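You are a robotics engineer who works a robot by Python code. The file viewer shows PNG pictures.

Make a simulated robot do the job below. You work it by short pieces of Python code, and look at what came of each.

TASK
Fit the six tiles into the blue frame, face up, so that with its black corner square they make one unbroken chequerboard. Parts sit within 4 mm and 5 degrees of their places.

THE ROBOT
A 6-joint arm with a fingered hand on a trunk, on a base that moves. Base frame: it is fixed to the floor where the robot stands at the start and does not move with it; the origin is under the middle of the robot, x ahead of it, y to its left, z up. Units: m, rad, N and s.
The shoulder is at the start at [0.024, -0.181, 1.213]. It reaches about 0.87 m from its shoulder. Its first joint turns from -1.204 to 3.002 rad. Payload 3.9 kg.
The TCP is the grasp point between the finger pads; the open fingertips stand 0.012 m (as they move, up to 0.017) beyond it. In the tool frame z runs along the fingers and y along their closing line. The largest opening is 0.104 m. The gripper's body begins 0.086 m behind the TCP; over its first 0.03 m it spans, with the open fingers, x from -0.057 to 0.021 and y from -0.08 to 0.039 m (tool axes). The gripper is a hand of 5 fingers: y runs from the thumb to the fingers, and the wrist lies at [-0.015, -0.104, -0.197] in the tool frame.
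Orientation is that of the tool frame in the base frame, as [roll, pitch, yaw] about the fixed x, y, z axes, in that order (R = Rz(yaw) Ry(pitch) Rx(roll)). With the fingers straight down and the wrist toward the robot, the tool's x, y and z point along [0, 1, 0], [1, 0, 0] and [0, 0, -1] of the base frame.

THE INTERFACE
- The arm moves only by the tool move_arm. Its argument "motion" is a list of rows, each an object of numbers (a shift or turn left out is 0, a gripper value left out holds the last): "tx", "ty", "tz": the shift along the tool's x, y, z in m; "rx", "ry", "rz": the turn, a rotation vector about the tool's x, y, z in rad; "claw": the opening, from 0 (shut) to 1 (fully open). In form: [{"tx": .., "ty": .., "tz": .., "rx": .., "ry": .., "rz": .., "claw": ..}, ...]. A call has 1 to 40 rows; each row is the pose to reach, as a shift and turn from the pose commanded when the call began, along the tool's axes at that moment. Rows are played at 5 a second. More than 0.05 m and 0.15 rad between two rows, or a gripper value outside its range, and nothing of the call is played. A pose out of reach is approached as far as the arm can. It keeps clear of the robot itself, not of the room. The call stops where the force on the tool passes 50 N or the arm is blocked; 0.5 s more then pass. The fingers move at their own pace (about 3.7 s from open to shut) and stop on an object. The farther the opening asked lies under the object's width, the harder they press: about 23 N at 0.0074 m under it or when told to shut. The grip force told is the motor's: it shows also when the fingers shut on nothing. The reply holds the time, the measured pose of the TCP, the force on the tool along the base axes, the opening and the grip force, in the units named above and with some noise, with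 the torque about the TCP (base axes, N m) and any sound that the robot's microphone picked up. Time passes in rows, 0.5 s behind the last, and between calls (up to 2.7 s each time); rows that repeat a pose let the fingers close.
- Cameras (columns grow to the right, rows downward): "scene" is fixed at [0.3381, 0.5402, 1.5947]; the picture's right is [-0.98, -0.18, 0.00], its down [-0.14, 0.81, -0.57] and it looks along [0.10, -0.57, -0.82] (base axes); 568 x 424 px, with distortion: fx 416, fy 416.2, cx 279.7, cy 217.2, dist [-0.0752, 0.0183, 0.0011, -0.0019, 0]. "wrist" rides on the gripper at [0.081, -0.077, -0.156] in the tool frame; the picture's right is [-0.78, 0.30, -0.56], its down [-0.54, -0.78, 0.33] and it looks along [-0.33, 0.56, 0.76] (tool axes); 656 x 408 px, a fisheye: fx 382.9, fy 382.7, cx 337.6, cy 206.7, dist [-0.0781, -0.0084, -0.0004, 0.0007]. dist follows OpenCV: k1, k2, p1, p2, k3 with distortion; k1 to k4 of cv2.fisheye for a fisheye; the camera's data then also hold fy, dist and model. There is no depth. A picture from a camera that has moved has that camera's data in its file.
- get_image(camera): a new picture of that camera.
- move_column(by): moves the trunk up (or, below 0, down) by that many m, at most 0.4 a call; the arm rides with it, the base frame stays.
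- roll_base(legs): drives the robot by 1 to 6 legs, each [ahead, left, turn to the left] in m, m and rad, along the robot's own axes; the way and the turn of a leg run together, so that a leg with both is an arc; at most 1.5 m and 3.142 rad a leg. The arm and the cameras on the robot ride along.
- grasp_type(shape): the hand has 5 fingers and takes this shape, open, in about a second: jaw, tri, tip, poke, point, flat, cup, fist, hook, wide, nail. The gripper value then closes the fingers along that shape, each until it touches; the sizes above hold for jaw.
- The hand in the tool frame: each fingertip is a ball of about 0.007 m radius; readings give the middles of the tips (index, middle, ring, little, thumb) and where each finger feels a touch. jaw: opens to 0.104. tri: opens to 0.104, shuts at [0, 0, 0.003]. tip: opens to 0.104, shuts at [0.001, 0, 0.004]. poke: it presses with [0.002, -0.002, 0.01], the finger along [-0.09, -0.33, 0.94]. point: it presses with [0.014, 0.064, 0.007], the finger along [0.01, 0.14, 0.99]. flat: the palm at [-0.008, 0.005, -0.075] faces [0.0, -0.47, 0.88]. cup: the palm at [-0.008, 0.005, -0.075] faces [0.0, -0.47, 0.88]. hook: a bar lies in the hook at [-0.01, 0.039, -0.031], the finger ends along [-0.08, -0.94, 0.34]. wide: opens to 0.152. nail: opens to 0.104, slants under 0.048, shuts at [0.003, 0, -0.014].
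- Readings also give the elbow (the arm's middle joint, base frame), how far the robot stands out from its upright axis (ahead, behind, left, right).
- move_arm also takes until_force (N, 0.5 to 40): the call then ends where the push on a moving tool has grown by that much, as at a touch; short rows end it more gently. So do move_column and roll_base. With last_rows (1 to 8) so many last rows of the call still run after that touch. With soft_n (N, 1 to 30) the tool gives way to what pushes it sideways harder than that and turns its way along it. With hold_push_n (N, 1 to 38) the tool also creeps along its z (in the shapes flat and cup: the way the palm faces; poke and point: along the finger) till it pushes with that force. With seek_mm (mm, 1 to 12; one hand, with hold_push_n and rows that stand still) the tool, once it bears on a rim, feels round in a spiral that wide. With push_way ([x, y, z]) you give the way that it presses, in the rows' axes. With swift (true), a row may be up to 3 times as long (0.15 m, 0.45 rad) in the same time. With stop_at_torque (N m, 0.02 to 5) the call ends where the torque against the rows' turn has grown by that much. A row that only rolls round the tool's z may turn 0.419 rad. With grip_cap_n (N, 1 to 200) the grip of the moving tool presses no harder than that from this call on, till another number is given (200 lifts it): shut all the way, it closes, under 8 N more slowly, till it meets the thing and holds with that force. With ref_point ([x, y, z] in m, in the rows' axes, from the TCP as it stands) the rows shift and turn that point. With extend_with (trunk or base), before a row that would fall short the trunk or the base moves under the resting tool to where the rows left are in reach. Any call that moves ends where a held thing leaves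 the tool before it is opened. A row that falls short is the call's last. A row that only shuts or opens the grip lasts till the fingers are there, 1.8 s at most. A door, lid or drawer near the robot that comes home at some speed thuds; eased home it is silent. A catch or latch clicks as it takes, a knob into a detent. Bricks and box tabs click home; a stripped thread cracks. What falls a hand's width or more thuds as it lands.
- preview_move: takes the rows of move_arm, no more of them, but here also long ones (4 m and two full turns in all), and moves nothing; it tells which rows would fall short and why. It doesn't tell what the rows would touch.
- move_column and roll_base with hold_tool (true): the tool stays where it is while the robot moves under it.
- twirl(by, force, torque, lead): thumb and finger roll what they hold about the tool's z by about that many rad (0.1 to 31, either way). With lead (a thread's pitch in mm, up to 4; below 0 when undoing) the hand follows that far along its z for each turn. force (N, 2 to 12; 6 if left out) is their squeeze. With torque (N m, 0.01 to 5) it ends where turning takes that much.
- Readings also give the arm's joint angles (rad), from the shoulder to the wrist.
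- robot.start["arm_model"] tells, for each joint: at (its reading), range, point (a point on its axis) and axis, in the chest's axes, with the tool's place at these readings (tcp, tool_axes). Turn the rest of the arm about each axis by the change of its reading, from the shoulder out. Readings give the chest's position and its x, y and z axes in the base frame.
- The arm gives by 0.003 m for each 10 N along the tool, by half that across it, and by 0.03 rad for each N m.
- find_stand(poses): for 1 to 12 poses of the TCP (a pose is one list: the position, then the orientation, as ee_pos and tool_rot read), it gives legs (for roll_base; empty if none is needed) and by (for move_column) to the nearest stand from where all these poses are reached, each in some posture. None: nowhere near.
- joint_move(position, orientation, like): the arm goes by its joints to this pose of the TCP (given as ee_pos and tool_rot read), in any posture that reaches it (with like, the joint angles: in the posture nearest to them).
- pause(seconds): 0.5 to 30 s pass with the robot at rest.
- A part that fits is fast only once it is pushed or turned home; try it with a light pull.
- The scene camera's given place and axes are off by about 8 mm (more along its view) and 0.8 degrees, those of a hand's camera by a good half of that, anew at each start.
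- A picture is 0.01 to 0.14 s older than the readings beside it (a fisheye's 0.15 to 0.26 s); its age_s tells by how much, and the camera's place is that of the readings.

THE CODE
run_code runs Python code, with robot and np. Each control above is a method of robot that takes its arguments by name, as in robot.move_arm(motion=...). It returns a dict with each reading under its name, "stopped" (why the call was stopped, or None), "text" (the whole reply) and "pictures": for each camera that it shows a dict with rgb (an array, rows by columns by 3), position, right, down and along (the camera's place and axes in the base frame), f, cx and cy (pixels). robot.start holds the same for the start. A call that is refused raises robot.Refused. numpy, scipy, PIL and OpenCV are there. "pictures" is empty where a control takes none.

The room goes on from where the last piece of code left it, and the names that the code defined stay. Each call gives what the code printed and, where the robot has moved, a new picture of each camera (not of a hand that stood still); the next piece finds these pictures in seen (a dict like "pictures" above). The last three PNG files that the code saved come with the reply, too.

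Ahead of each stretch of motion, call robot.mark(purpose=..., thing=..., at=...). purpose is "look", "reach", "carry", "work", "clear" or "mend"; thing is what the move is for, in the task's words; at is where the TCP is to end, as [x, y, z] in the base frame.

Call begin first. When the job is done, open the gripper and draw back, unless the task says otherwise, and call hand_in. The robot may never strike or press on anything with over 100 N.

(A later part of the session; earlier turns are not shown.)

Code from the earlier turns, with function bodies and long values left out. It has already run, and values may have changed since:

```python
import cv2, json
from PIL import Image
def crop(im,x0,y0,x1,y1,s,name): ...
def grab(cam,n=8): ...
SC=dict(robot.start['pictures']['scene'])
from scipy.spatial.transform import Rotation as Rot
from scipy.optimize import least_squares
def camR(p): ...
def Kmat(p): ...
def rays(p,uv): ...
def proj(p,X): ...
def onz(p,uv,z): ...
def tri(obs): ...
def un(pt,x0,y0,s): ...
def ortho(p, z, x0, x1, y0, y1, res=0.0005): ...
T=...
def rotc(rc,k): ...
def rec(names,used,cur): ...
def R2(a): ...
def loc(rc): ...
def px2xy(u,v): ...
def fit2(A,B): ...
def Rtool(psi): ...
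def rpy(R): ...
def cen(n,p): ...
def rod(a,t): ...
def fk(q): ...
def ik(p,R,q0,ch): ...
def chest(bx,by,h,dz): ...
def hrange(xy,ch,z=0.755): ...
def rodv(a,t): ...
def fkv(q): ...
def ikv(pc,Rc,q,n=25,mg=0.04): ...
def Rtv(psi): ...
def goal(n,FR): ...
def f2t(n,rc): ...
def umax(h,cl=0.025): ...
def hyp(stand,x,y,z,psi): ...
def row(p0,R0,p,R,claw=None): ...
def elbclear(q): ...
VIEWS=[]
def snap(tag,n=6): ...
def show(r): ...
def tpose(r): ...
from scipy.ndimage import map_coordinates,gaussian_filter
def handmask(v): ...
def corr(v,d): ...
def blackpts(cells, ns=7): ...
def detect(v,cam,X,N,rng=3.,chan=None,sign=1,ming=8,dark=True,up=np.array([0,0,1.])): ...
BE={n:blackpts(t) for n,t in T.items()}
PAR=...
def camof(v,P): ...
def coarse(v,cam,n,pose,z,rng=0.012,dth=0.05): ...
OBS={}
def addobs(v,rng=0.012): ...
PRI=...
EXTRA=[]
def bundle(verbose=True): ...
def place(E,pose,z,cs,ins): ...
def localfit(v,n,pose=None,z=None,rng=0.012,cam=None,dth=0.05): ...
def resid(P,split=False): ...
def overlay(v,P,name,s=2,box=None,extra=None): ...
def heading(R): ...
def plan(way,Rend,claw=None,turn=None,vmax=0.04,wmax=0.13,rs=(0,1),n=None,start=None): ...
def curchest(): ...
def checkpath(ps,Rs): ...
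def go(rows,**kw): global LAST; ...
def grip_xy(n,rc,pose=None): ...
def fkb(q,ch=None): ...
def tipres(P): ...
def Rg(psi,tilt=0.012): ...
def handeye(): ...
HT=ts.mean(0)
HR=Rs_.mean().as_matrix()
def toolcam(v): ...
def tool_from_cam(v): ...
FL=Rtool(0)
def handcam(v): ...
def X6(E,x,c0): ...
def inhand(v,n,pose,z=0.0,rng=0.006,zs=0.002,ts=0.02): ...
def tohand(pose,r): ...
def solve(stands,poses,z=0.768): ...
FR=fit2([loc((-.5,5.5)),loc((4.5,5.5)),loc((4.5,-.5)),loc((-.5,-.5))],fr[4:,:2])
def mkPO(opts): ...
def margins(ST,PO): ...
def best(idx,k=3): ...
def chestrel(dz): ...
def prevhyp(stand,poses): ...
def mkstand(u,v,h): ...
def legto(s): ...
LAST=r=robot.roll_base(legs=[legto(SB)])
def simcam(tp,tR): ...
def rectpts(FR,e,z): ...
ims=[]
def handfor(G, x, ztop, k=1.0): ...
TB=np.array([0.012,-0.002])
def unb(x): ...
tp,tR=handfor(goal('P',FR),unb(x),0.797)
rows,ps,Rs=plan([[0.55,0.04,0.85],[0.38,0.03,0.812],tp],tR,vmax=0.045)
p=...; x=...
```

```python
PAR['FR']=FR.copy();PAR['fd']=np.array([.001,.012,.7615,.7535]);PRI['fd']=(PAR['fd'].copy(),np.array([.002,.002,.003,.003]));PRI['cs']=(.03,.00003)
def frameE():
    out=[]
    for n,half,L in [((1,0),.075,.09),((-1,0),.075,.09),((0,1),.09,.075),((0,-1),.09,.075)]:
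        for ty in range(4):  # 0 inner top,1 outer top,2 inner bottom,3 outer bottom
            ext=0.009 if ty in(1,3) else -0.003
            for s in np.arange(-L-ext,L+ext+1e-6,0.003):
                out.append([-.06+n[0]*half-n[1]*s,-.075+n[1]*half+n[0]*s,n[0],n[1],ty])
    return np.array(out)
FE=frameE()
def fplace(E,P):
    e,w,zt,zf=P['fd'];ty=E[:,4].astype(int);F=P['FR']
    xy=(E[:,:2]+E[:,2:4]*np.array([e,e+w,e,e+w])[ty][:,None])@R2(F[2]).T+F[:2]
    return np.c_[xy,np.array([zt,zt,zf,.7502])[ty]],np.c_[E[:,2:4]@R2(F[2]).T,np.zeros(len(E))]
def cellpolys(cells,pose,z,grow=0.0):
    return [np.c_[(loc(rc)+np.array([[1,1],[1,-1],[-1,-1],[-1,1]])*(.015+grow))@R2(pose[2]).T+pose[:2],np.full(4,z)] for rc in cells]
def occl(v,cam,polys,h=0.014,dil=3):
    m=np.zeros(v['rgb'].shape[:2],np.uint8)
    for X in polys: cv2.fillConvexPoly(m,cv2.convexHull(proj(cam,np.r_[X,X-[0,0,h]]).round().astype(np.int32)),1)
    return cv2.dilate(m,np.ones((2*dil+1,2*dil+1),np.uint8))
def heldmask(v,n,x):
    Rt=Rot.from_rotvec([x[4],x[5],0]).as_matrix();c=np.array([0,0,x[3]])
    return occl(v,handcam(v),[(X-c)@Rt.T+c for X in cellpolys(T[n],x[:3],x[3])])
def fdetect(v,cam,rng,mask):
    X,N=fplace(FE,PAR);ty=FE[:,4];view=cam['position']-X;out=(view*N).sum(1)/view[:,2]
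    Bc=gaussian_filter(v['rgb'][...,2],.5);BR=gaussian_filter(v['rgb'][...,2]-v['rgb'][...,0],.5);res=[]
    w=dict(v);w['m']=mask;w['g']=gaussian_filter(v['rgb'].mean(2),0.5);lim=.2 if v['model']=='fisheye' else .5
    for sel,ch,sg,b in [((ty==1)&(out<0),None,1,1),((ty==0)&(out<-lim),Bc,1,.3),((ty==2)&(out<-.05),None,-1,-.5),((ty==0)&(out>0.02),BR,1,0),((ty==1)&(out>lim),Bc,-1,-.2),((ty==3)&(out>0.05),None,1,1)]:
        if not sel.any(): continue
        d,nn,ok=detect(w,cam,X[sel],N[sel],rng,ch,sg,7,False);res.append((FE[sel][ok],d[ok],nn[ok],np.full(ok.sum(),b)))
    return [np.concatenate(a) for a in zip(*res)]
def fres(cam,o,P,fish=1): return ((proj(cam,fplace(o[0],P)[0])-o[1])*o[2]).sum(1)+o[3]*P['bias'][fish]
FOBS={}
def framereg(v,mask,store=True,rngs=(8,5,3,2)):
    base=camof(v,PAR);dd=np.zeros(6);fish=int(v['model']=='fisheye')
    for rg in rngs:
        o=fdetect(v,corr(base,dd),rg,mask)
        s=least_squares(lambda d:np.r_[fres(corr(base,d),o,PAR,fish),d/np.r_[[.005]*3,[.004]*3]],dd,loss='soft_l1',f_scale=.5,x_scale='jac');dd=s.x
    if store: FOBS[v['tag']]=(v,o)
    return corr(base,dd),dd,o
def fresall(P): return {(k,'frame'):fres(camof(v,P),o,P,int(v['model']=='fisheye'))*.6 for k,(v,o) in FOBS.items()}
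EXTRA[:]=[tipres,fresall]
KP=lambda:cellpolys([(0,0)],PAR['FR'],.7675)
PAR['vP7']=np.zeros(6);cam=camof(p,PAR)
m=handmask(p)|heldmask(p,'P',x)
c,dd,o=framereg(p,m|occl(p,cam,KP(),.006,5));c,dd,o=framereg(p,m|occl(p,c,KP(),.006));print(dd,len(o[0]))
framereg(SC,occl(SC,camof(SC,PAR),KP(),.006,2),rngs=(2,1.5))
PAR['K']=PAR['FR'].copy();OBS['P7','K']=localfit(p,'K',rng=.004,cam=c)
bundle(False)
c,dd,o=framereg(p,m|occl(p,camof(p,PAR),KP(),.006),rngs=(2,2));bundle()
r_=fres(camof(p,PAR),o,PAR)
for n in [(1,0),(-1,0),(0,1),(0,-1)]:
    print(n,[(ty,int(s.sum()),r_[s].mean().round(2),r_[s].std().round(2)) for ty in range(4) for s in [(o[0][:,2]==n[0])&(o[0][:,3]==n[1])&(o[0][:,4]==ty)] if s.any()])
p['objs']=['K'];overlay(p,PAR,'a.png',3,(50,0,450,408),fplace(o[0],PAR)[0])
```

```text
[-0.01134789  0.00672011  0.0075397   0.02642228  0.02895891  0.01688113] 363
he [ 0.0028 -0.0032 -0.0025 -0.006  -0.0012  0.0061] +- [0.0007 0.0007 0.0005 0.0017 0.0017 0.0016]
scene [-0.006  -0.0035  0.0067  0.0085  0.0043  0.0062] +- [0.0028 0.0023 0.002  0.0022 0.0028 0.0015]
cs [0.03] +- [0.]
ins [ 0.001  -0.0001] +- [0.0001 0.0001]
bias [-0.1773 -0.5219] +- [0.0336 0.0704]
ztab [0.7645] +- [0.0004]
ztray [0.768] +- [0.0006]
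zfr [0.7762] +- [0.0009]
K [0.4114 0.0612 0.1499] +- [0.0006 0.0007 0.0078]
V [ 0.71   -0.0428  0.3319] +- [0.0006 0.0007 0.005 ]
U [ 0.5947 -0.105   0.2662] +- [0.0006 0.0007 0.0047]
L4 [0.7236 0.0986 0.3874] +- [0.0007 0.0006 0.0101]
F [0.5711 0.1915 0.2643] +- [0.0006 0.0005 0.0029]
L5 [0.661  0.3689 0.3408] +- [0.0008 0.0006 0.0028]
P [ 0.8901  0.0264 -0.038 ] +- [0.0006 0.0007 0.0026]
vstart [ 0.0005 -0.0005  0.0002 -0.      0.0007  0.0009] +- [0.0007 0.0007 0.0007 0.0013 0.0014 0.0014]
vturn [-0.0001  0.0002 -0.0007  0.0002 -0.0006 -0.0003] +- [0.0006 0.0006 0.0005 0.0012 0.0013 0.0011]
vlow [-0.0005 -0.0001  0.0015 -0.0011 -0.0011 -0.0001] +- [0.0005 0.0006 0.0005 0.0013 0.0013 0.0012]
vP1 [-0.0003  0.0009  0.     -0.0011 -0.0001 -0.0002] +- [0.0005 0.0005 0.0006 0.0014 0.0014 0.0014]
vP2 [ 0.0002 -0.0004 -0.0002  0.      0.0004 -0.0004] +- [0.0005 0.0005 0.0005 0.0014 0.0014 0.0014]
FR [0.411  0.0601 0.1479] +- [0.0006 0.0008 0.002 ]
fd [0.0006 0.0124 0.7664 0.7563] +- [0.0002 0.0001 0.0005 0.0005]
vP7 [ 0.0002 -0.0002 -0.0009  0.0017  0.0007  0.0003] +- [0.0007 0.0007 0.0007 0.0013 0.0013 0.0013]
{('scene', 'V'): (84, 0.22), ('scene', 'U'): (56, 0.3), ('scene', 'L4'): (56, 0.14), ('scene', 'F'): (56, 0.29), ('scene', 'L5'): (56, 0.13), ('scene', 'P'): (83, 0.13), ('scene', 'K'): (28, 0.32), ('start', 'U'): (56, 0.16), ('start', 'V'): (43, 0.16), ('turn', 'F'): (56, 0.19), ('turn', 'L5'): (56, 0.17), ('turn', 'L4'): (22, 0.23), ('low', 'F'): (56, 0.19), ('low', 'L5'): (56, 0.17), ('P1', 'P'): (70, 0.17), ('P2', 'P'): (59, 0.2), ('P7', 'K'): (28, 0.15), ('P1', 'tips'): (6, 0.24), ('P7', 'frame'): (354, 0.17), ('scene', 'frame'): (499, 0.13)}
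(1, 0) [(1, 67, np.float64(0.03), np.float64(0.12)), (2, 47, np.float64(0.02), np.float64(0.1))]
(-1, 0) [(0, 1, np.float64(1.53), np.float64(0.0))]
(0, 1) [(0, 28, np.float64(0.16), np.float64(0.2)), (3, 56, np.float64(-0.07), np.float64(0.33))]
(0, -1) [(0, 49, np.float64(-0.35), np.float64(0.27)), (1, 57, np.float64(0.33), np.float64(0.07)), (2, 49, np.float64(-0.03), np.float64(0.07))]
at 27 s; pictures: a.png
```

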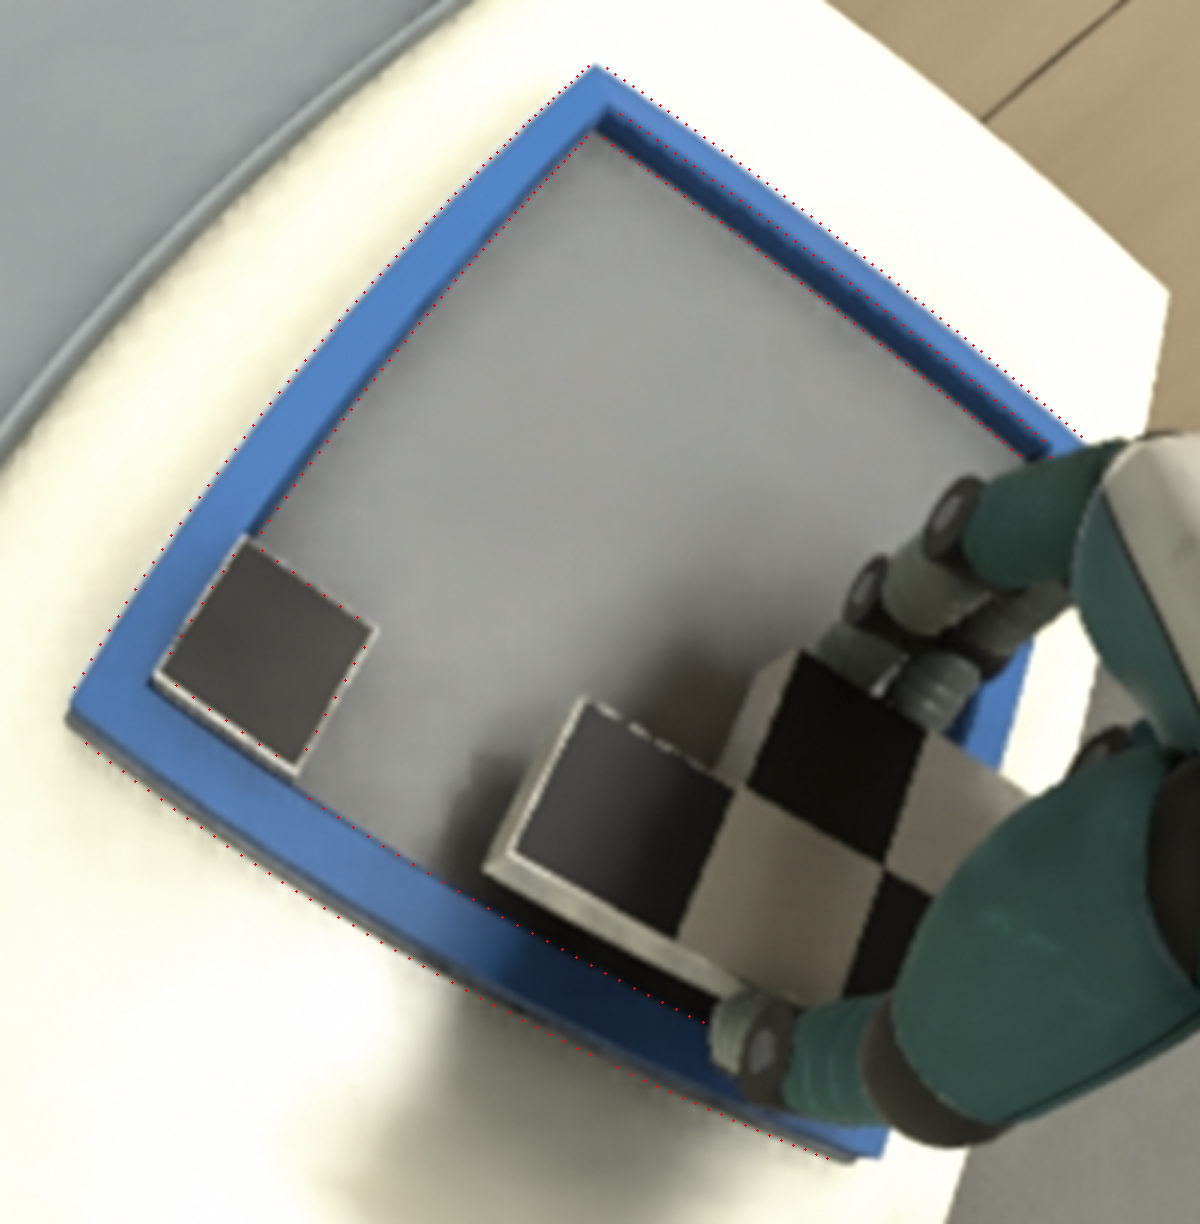

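```python
KOBS={k:OBS.pop(k) for k in list(OBS) if k[1]=='K'}
PAR['kd']=np.array([.0005,0,0]);PRI['kd']=(np.array([.0005,0,0]),.001);PRI['zfr']=(.770,.004)
def kplace(E,P): return place(E,np.r_[P['FR'][:2]+R2(P['FR'][2])@P['kd'][1:],P['FR'][2]],P['zfr'][0],.03,P['kd'][0])
def kres(cam,o,P,fish=1): return ((proj(cam,kplace(o['E'],P)[0])-o['d'])*o['nn']).sum(1)+P['bias'][fish]
def kresall(P): return {k:kres(camof(o['v'],P),o,P,int(o['v']['model']=='fisheye')) for k,o in KOBS.items()}
EXTRA[:]=[tipres,fresall,kresall]
mm=m|occl(p,camof(p,PAR),KP(),.006);cv2.fillPoly(mm,[np.array([(381,228),(396,214),(401,218),(389,255),(366,243)])],0);cv2.fillPoly(mm,[np.array([(340,378),(352,380),(350,388),(340,388)])],0)
c,dd,o=framereg(p,mm,rngs=(2,2));bundle(False)
for k in ['he','FR','fd','kd','zfr','vP7','ins','bias']: print(k,PAR[k].round(5))
r_=fres(camof(p,PAR),o,PAR)
for n in [(1,0),(-1,0),(0,1),(0,-1)]:
    print(n,[(ty,int(s.sum()),float(r_[s].mean().round(2))) for ty in range(4) for s in [(o[0][:,2]==n[0])&(o[0][:,3]==n[1])&(o[0][:,4]==ty)] if s.any()])
def worldtool(cam):
    tc=toolcam(cam);R=camR(cam)@camR(tc).T;return cam['position']-R@tc['position'],R
def tileworld(x,tp,tR):
    Rh=tR@FL.T;Rt=Rot.from_rotvec([x[4],x[5],0]).as_matrix();c=np.array([0,0,x[3]])
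    return tp+Rh@(Rt@np.r_[x[:2],0]+c),Rh@Rt@rod([0,0,1],x[2])
def report(n,o_,R_):
    G=goal(n,PAR['FR']);F=PAR['FR']
    for rc in T[n]:
        w=o_+R_@np.r_[loc(rc),0];gxy=G[:2]+R2(G[2])@loc(rc);fc=np.round(-R2(-F[2])@(gxy-F[:2])/.03).astype(int)
        print('  cell',fc,'up,left mm',(R2(-F[2])@(w[:2]-gxy)*1e3).round(2),'above seat',round((w[2]-.7703)*1e3,1))
    print('  yaw deg',np.degrees((np.arctan2(R_[1,0],R_[0,0])-G[2]+np.pi)%(2*np.pi)-np.pi).round(2))
tp,tR=worldtool(camof(p,PAR));print(tp,rpy(tR));report('P',*tileworld(x,tp,tR))
for v in VIEWS[3:6]: inhand(v,'P',tohand(PAR['P'],v['r']),0.7643-v['r']['ee_pos'][2])
x=inhand(p,'P',x[:3],x[3],ts=.05)
```

```text
he [ 0.00308 -0.00358 -0.00255 -0.00706 -0.00219  0.00586]
FR [0.41116 0.06019 0.14749]
fd [0.00055 0.0124  0.76659 0.75652]
kd [0.00083 0.00051 0.00025]
zfr [0.77453]
vP7 [ 0.00036 -0.00029 -0.00111  0.00124  0.00035  0.00015]
ins [ 0.00104 -0.00014]
bias [-0.17859 -0.52307]
(1, 0) [(1, 67, 0.05), (2, 47, 0.03)]
(-1, 0) [(0, 5, 0.6)]
(0, 1) [(0, 28, 0.16), (3, 56, -0.08)]
(0, -1) [(0, 49, -0.4), (1, 57, 0.32), (2, 49, -0.03)]
[0.31707174 0.02874044 0.79674591] [3.13398515 0.01907086 0.15450956]
  cell [2 0] up,left mm [-2.1  -2.34] above seat 23.7
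  cell [3 0] up,left mm [-2.06 -2.34] above seat 25.3
  cell [4 0] up,left mm [-2.02 -2.35] above seat 26.8
  cell [3 1] up,left mm [-2.06 -2.34] above seat 25.2
  cell [4 1] up,left mm [-2.02 -2.35] above seat 26.8
  yaw deg 0.0
P1 in hand [ 0.0239  0.0322 -0.0027 -0.044   0.0158 -0.0033] +- [0.0002 0.0002 0.0022 0.0005 0.0068 0.0056] 71 0.14
P2 in hand [0.0136 0.0367 0.0029 0.0036 0.0139 0.0088] +- [0.0002 0.0002 0.0019 0.0004 0.0059 0.0054] 59 0.17
P3 in hand [ 0.018   0.0359 -0.0109  0.0014  0.0127  0.0058] +- [0.0002 0.0002 0.0025 0.0004 0.0066 0.008 ] 49 0.17
P7 in hand [ 0.0145  0.0356 -0.0064 -0.0004 -0.0347  0.0123] +- [0.0002 0.0002 0.0026 0.0004 0.0085 0.0107] 47 0.19
at 27 s; pictures: none, as the robot has not moved
```

```python
TB=np.array([0.012,0.004])
def target(n,off=(0,0)):
    G=goal(n,PAR['FR']).copy();G[:2]+=R2(PAR['FR'][2])@np.array(off);return G
PLACED={}
def measure(tag,n=None,x=None):
    v=snap(tag,8);PAR['v'+tag]=np.zeros(6);m=handmask(v)
    if n: x=inhand(v,n,x[:3],x[3],ts=.05);m=m|heldmask(v,n,x)
    cam=camof(v,PAR);polys=cellpolys([(0,0)],PAR['FR'],PAR['zfr'][0])
    for k,ps_ in PLACED.items(): polys+=cellpolys(T[k],ps_,.7703)
    base=cam;dd=np.zeros(6)
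    for rg in (6,3,2):
        cam=corr(base,dd);o=fdetect(v,cam,rg,m|occl(v,cam,polys,.008,4 if rg>3 else 3))
        w=dict(v);w['m']=m;w['g']=gaussian_filter(v['rgb'].mean(2),.5);d,nn,ok=detect(w,cam,*kplace(BE['K'],PAR),min(rg,4));ko=dict(v=v,E=BE['K'][ok],d=d[ok],nn=nn[ok])
        s=least_squares(lambda d:np.r_[fres(corr(base,d),o,PAR)*.6,kres(corr(base,d),ko,PAR),d/np.r_[[.0012]*3,[.002]*3]*.5],dd,loss='soft_l1',f_scale=.4,x_scale='jac');dd=s.x
    PAR['v'+tag]=dd;FOBS[tag]=(v,o);KOBS[tag,'K']=ko;v['m2']=m
    tp,tR=worldtool(camof(v,PAR));print('view',dd.round(4),len(o[0]),np.sqrt(np.mean(s.fun**2)).round(2),'tool',tp.round(4),rpy(tR).round(4))
    if n: report(n,*tileworld(unb(x),tp,tR))
    return v,x,(tp,tR)
gp,gR=handfor(target('P',(-.0002,.0002)),unb(x),0.7703+0.013)
rows,ps,Rs=plan([gp],gR,start=(tp,tR),n=4);print(gp,rpy(gR))
if go(rows): p,x,cur=measure('P8','P',x);crop(p['rgb'],60,130,420,408,3,'a.png')
```

```text
[0.31851807 0.03076385 0.78367364] [ 3.13327296 -0.04674533  0.15405096]
{'stopped': None, 'time': 28.3, 'ee_pos': [0.3195, 0.0307, 0.7811], 'tool_rot': [3.133, -0.049, 0.154], 'contact_force': [-0.4, 0.9, -0.3], 'finger_gap': 0.0545, 'grasp_force': 8.1, 'joint angles': [-0.67, 0.269, 0.0, 1.974, -0.26, -1.751, 2.417]}
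tips [[0.0078, 0.0339, 0.0039], [-0.0088, 0.0333, 0.0042], [0.0, -0.0359, 0.0032]] {'touch': [[0.0069, 0.0292, 0.0044], [-0.0094, 0.0295, 0.0049], None, None, [0.0003, -0.0312, 0.0029]], "joints allow a turn about the tool's z of": [0.524, -1.571]}
P8 in hand [ 0.0148  0.0353 -0.014  -0.0004 -0.0307  0.015 ] +- [0.0002 0.0002 0.0026 0.0004 0.0079 0.0102] 48 0.18
view [-0.0003  0.0008 -0.0031 -0.0007  0.0047 -0.0026] 386 0.29 tool [0.3191 0.0321 0.784 ] [ 3.1307 -0.0429  0.1529]
  cell [2 0] up,left mm [0.47 1.1 ] above seat 13.4
  cell [3 0] up,left mm [0.47 1.37] above seat 13.3
  cell [4 0] up,left mm [0.47 1.64] above seat 13.3
  cell [3 1] up,left mm [0.2  1.37] above seat 13.3
  cell [4 1] up,left mm [0.2  1.64] above seat 13.3
  yaw deg -0.51
at 28 s; pictures: scene, wrist, a.png
```

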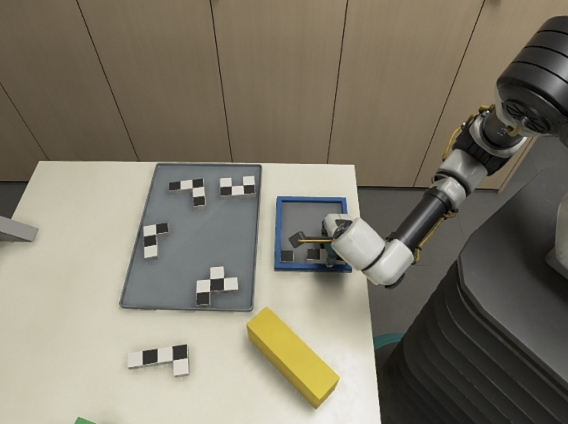

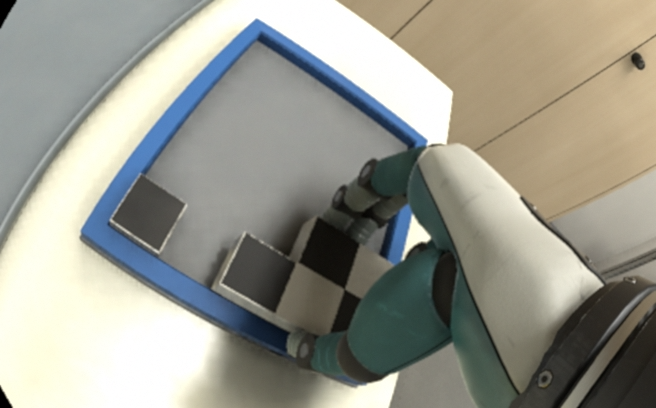

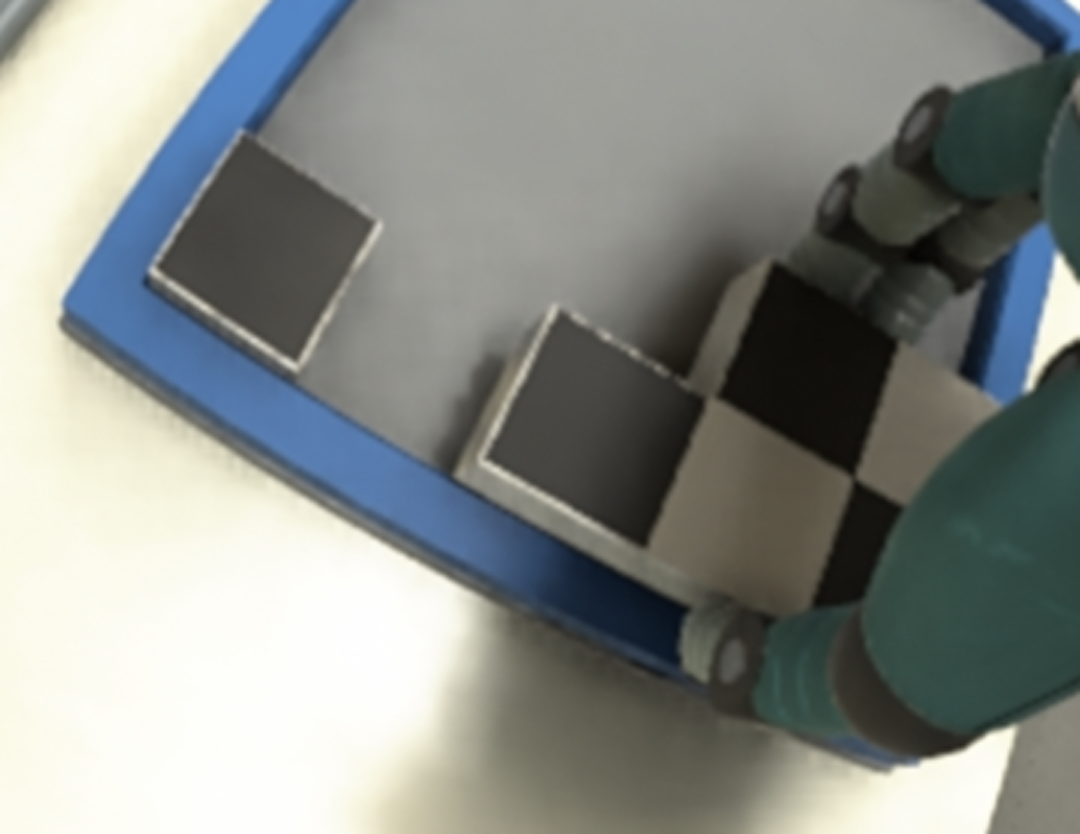

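```python
def lower(n,x,cur,off,h0,h1,step=0.0012):
    rows=[]
    for h in np.r_[h0,np.linspace(h0-0.0005,h1,int(np.ceil((h0-h1)/step)))]:
        gp,gR=handfor(target(n,off),unb(x),0.7703+h);rows.append(row(cur[0],cur[1],gp,gR))
    return rows
rows=lower('P',x,cur,(0.0001,0.0),0.0125,0.0065)
if go(rows,until_force=2.5): p,x,cur=measure('P9','P',x);crop(p['rgb'],60,130,420,408,3,'a.png')
```

```text
{'stopped': "stopped in row 7: the force on the tool changed by as much as was asked; the commanded pose now lies on the row's line, as far along as the tool got", 'time': 30.2, 'ee_pos': [0.3192, 0.0301, 0.7782], 'tool_rot': [3.136, -0.048, 0.162], 'contact_force': [-0.1, -0.1, 1.1], 'finger_gap': 0.0545, 'grasp_force': 8.0, 'joint angles': [-0.67, 0.269, 0.0, 1.963, -0.262, -1.731, 2.414]}
tips [[0.0078, 0.0339, 0.0039], [-0.0088, 0.0333, 0.0042], [-0.0007, -0.0358, 0.0033]] {'touch': [[0.0085, 0.0292, 0.004], [-0.0094, 0.0291, 0.0039], None, None, [0.0, -0.0317, 0.004]], "joints allow a turn about the tool's z of": [0.524, -1.571], 'stopped in row 7': "the force on the tool changed by as much as was asked; the commanded pose now lies on the row's line, as far along as the tool got"}
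P9 in hand [ 0.0143  0.035   0.0021 -0.0003 -0.0262  0.0107] +- [0.0002 0.0002 0.0025 0.0004 0.0083 0.0099] 48 0.2
view [ 0.0003 -0.0005 -0.0028 -0.0005  0.0002  0.0002] 388 0.27 tool [0.3201 0.0309 0.7798] [ 3.1353 -0.0502  0.1609]
  cell [2 0] up,left mm [0.45 0.65] above seat 9.7
  cell [3 0] up,left mm [0.46 0.19] above seat 9.3
  cell [4 0] up,left mm [ 0.46 -0.27] above seat 8.9
  cell [3 1] up,left mm [0.92 0.19] above seat 9.3
  cell [4 1] up,left mm [ 0.92 -0.27] above seat 8.9
  yaw deg 0.88
at 30 s; pictures: scene, wrist, a.png
```

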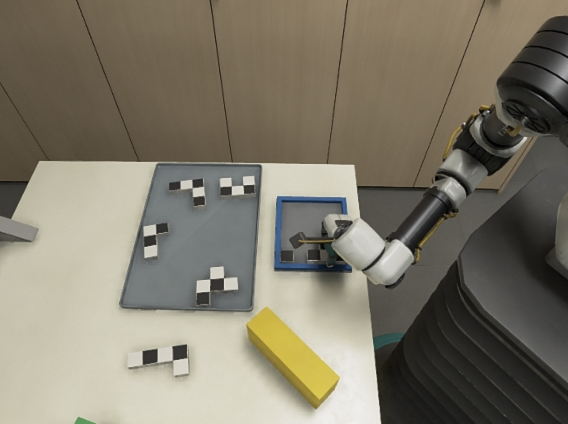

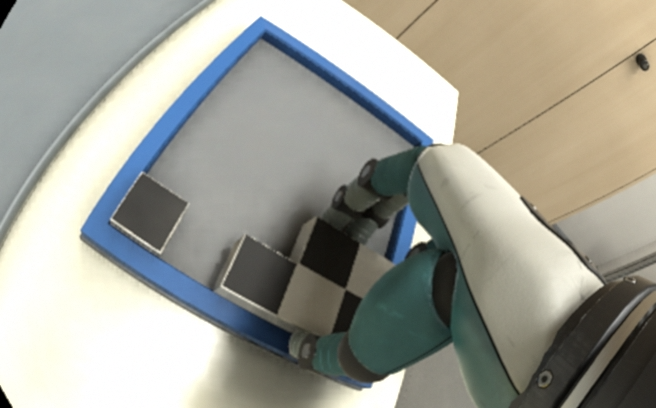

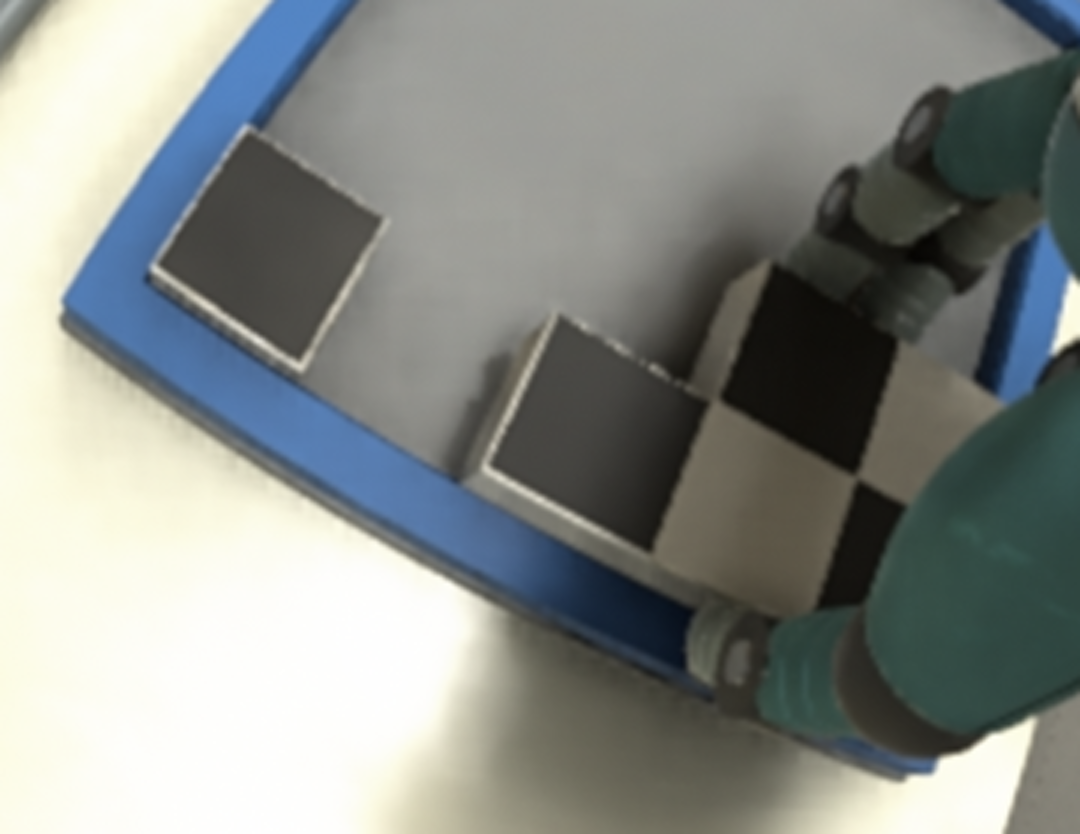

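```python
print(LAST['torque'],[v['r']['torque'] for v in VIEWS[-4:]])
def cr(v,b,s,gm=.7):
    return cv2.resize((np.clip(v['rgb'][b[1]:b[3],b[0]:b[2]]/255,0,1)**gm*255).astype(np.uint8),None,fx=s,fy=s,interpolation=cv2.INTER_CUBIC)
Image.fromarray(np.vstack([cr(v,(195,270,335,360),8) for v in VIEWS[-2:]])).save('a.png')
v=VIEWS[-3];cam=handcam(v);x7=inhand(v,'P',x[:3],x[3],ts=.05)
X=X6(np.array([[-1.5+.5/30,.5-.5/30,0,0,0]]),x7,[0,0])[0][0];print(proj(cam,X),un((955,806),60,150,6))
s=least_squares(lambda h:proj(cam,X-Rot.from_rotvec([x7[4]-.012,x7[5]-.004,0]).apply([0,0,h[0]]))[0]-un((903,842),60,150,6),[0.01]);print(s.x,s.fun)
```

```text
[0.06, -0.02, -0.03] [[0.05, 0.02, 0.02], [-0.02, 0.01, 0.0], [0.0, -0.01, -0.02], [0.06, -0.02, -0.03]]
P7 in hand [ 0.0145  0.0357 -0.0063 -0.0003 -0.0344  0.0126] +- [0.0002 0.0002 0.0026 0.0004 0.0085 0.0107] 47 0.19
[[218.4683185  284.06142947]] (218.75, 283.91666666666663)
[0.01708426] [0.21537963 0.28631807]
at 30 s; pictures: a.png
```

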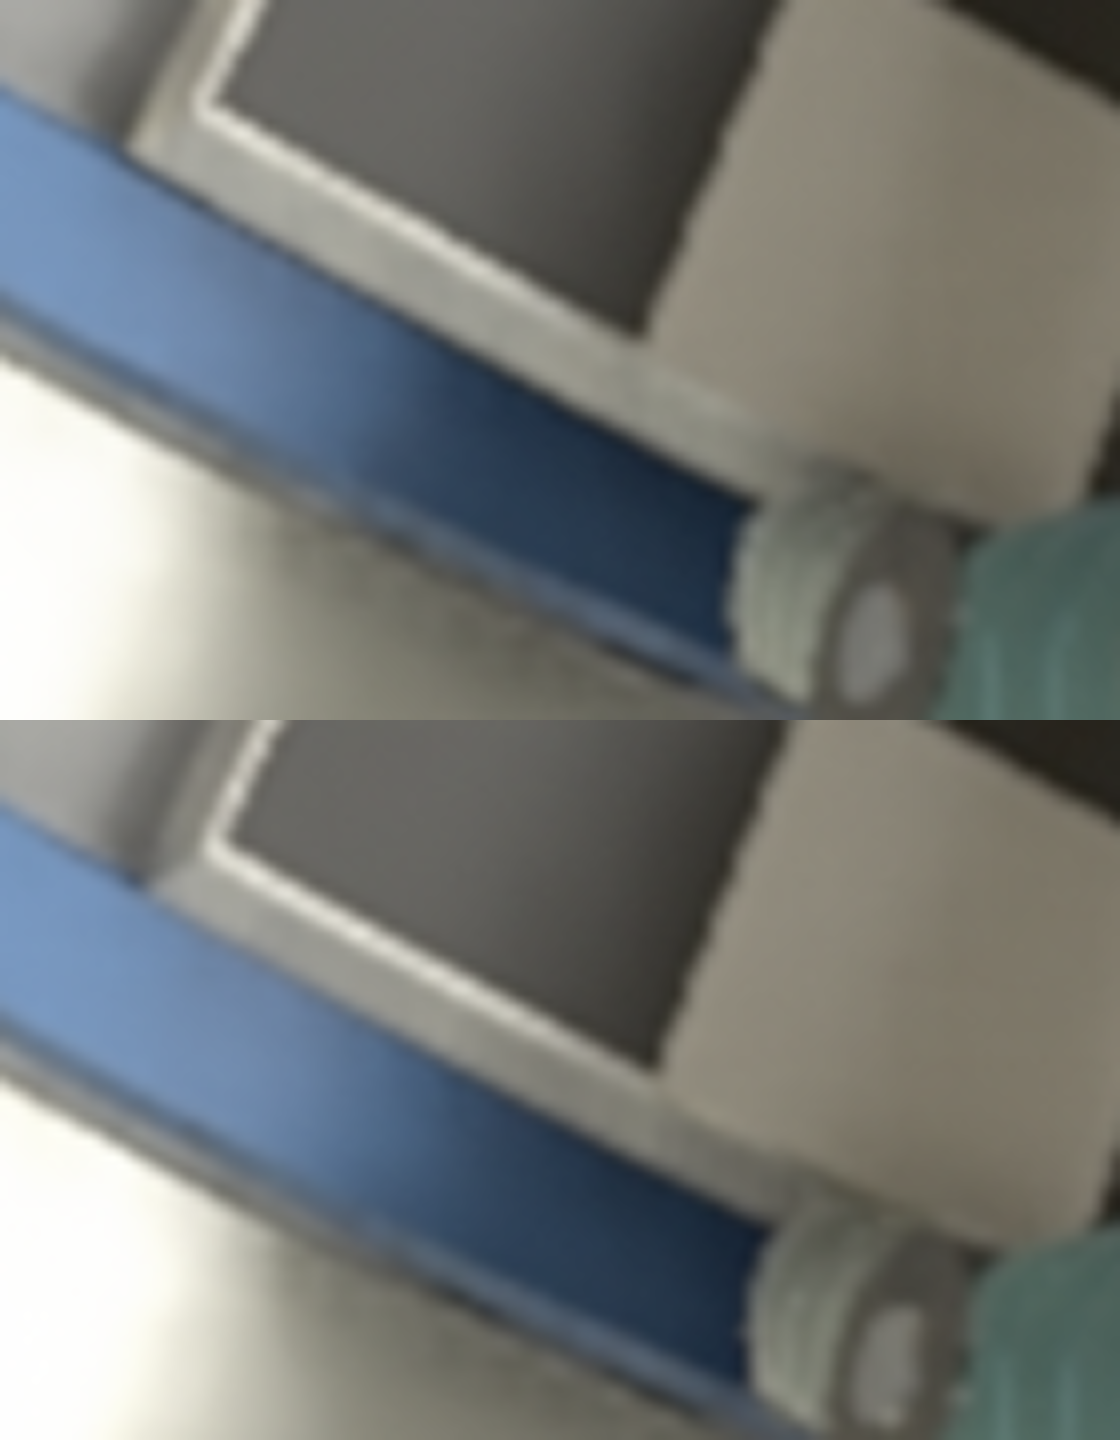

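```python
def up(cur,dz,claw=None,d=(0,0)): return row(cur[0],cur[1],cur[0]+[d[0],d[1],dz],cur[1],claw)
robot.mark(purpose='clear',thing='P-shaped tile',at=list(map(float,cur[0]+[0,0,.03])))
rows=[up(cur,.0005),up(cur,.0005,.65),up(cur,.0005,.65),up(cur,.006),up(cur,.018),up(cur,.03)]
def placed(v,n,z=None,rng=.005):
    w=dict(v);w['m']=v['m2'];w['g']=gaussian_filter(v['rgb'].mean(2),.5);cam=camof(v,PAR);z=z or ZS
    o=localfit(w,n,PLACED.get(n,goal(n,PAR['FR'])),z,rng,cam)
    if o is None: print(n,'not seen');return
    c0=cen(n,o['pose']);x0=np.r_[o['pose'],z,0,0]
    s=least_squares(lambda x:np.r_[((proj(cam,X6(o['E'],x,c0)[0])-o['d'])*o['nn']).sum(1)+PAR['bias'][1],(x[3]-z)/.01*.4,x[4:]/.05*.4],x0,loss='soft_l1',f_scale=.4,x_scale='jac')
    print(n,'edges',len(o['E']),'rms',o['rms'].round(2),'free z,tilt',s.x[3:].round(4))
    report(n,np.r_[o['pose'][:2],.7703],rod([0,0,1],o['pose'][2]));return o
ZS=.7715
if go(rows): PLACED['P']=goal('P',PAR['FR']);p,_,cur=measure('P10');o=placed(p,'P');crop(p['rgb'],60,130,420,408,3,'a.png')
```

```text
{'stopped': None, 'time': 32.4, 'ee_pos': [0.3168, 0.0294, 0.8079], 'tool_rot': [3.134, -0.049, 0.162], 'contact_force': [-0.1, 0.2, 0.3], 'finger_gap': 0.0691, 'grasp_force': 0.0, 'joint angles': [-0.707, 0.305, 0.0, 2.077, -0.232, -1.817, 2.419]}
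tips [[0.0083, 0.0412, 0.0035], [-0.0089, 0.0417, 0.0037], [0.0001, -0.0412, 0.0034]] {"joints allow a turn about the tool's z of": [0.349, -1.222]}
view [-0.0007 -0.     -0.0024 -0.0027 -0.0011  0.0001] 352 0.24 tool [0.3192 0.0307 0.8097] [ 3.1357 -0.0491  0.1621]
P edges 65 rms 0.21 free z,tilt [0.772  0.0013 0.0059]
  cell [2 0] up,left mm [-0.13 -1.04] above seat 0.0
  cell [3 0] up,left mm [-0.12 -1.34] above seat 0.0
  cell [4 0] up,left mm [-0.12 -1.63] above seat 0.0
  cell [3 1] up,left mm [ 0.17 -1.34] above seat 0.0
  cell [4 1] up,left mm [ 0.17 -1.63] above seat 0.0
  yaw deg 0.56
at 32 s; pictures: scene, wrist, a.png
```

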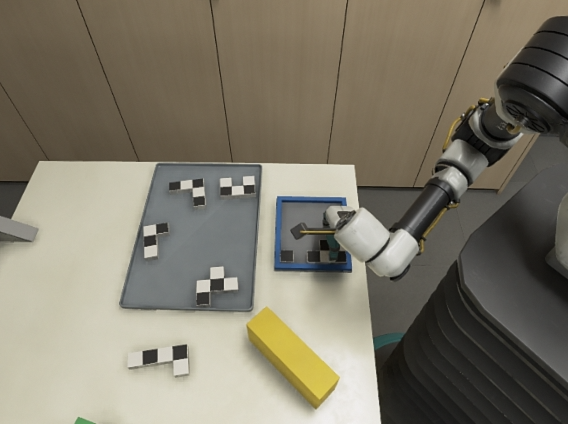

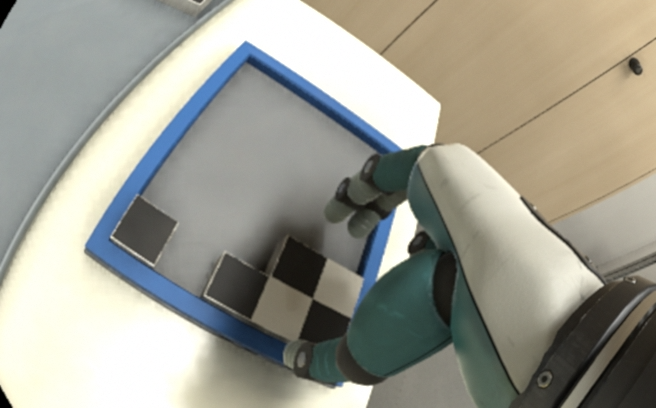

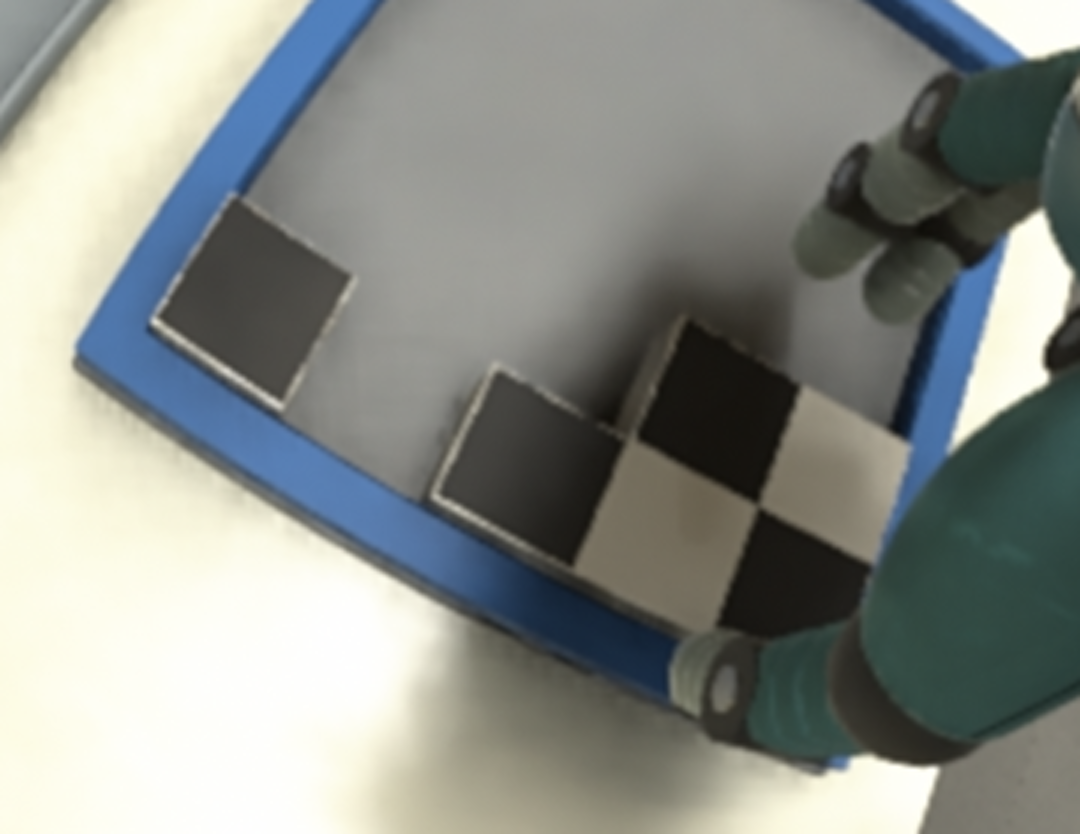

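```python
PRI['ztab']=(.7662,.0003);PRI['zfr']=(.774,.004);PRI['fd']=(np.array([.001,.012,.768,.758]),np.array([.002,.002,.003,.003]))
VS=np.r_[[.0012]*3,[.002]*3]
PAR['Pp']=o['pose'].copy();o['key']='Pp';PAR['zs']=np.array([.773]);o['zk']='zs';OBS['P10','P']=o
bundle()
ZS=PAR['zs'][0];report('P',np.r_[PAR['Pp'][:2],.7703],rod([0,0,1],PAR['Pp'][2]))
def fortho(v,z,name,res=0.0002,box=(-.16,.04,-.19,.04),gm=.75):
    F=PAR['FR'];xs=np.arange(box[1],box[0],-res);ys=np.arange(box[3],box[2],-res);XX,YY=np.meshgrid(xs,ys,indexing='ij')
    xy=np.c_[XX.ravel(),YY.ravel()]@R2(F[2]).T+F[:2];uv=proj(camof(v,PAR),np.c_[xy,np.full(len(xy),z)]).astype(np.float32)
    im=cv2.remap(np.asarray(v['rgb'],np.float32),uv[:,0].reshape(XX.shape),uv[:,1].reshape(XX.shape),cv2.INTER_CUBIC)
    im=np.ascontiguousarray((np.clip(im/255,0,1)**gm*255).astype(np.uint8))
    for r_ in range(6):
        for c_ in range(7): cv2.drawMarker(im,(int(round((box[3]-.015+.03*c_)/res)),int(round((box[1]-.015+.03*r_)/res))),(255,0,0),cv2.MARKER_CROSS,30,1)
    Image.fromarray(im).save(name)
fortho(p,ZS,'a.png');fortho(p,PAR['fd'][2],'b.png')
```

```text
he [ 0.0036 -0.0039 -0.0046 -0.0065 -0.0023  0.004 ] +- [0.0007 0.0006 0.0006 0.0015 0.0015 0.0017]
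scene [-0.0027 -0.0028  0.0087  0.01    0.0008  0.0056] +- [0.0028 0.0024 0.0019 0.0023 0.0029 0.0017]
cs [0.03] +- [0.]
ins [ 0.0011 -0.0001] +- [0.0001 0.0001]
bias [-0.1629 -0.4464] +- [0.0322 0.066 ]
ztab [0.7663] +- [0.0003]
ztray [0.7697] +- [0.0005]
zfr [0.7757] +- [0.0011]
K [0.4114 0.0612 0.1499] +- [0.5 0.5 0.5]
V [ 0.7097 -0.0423  0.3327] +- [0.0007 0.0007 0.0051]
U [ 0.5946 -0.1045  0.2667] +- [0.0007 0.0007 0.0048]
L4 [0.7228 0.0987 0.3881] +- [0.0008 0.0006 0.0102]
F [0.5703 0.1913 0.2666] +- [0.0006 0.0005 0.0031]
L5 [0.6596 0.3685 0.3427] +- [0.0008 0.0006 0.003 ]
P [ 0.8893  0.027  -0.0358] +- [0.0007 0.0007 0.0029]
vstart [ 0.0009 -0.0012  0.0007 -0.0002  0.0011  0.0013] +- [0.001  0.0008 0.001  0.0016 0.0018 0.0018]
vturn [-0.0003  0.0003 -0.0001  0.0007 -0.001  -0.0003] +- [0.0008 0.0008 0.0007 0.0016 0.0016 0.0013]
vlow [-0.0009  0.0002  0.0018 -0.001  -0.001  -0.0001] +- [0.0007 0.0008 0.0006 0.0017 0.0017 0.0014]
vP1 [-0.0006  0.0011  0.0005 -0.0012 -0.     -0.0003] +- [0.0007 0.0007 0.0007 0.0018 0.0019 0.0018]
vP2 [-0.0001 -0.0002  0.0001 -0.0002  0.0005 -0.0006] +- [0.0007 0.0006 0.0007 0.0018 0.0019 0.0018]
FR [0.4114 0.0603 0.149 ] +- [0.0006 0.0008 0.0021]
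fd [0.0003 0.0121 0.7684 0.7583] +- [0.0002 0.0001 0.0004 0.0004]
vP7 [ 0.0008 -0.0005  0.0003  0.0017 -0.0002  0.0005] +- [0.0006 0.0006 0.0005 0.0013 0.0014 0.0012]
kd [ 0.0009  0.0001 -0.0001] +- [0.0001 0.0002 0.0004]
vP8 [ 0.0004  0.0006 -0.0016  0.0004  0.0027 -0.0018] +- [0.0006 0.0006 0.0005 0.0012 0.0013 0.0012]
vP9 [ 0.0007 -0.0007 -0.0013  0.0005 -0.0006  0.0005] +- [0.0006 0.0006 0.0005 0.0012 0.0013 0.0012]
vP10 [-0.0004 -0.     -0.0007 -0.0012 -0.0016  0.001 ] +- [0.0006 0.0006 0.0005 0.0012 0.0014 0.0012]
Pp [0.3568 0.0205 4.8716] +- [0.0006 0.0007 0.0032]
zs [0.7731] +- [0.0008]
{('scene', 'V'): (84, 0.22), ('scene', 'U'): (56, 0.31), ('scene', 'L4'): (56, 0.14), ('scene', 'F'): (56, 0.28), ('scene', 'L5'): (56, 0.14), ('scene', 'P'): (83, 0.13), ('start', 'U'): (56, 0.16), ('start', 'V'): (43, 0.16), ('turn', 'F'): (56, 0.19), ('turn', 'L5'): (56, 0.18), ('turn', 'L4'): (22, 0.24), ('low', 'F'): (56, 0.16), ('low', 'L5'): (56, 0.16), ('P1', 'P'): (70, 0.19), ('P2', 'P'): (59, 0.23), ('P10', 'P'): (65, 0.18), ('P1', 'tips'): (6, 0.22), ('P7', 'frame'): (358, 0.16), ('scene', 'frame'): (499, 0.15), ('P8', 'frame'): (386, 0.25), ('P9', 'frame'): (388, 0.24), ('P10', 'frame'): (352, 0.22), ('scene', 'K'): (28, 0.32), ('P7', 'K'): (28, 0.16), ('P8', 'K'): (28, 0.13), ('P9', 'K'): (28, 0.13), ('P10', 'K'): (28, 0.13)}
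  cell [2 0] up,left mm [-0.21 -1.27] above seat 0.0
  cell [3 0] up,left mm [-0.21 -1.57] above seat 0.0
  cell [4 0] up,left mm [-0.21 -1.88] above seat 0.0
  cell [3 1] up,left mm [ 0.09 -1.57] above seat 0.0
  cell [4 1] up,left mm [ 0.09 -1.88] above seat 0.0
  yaw deg 0.58
at 32 s; pictures: a.png, b.png
```

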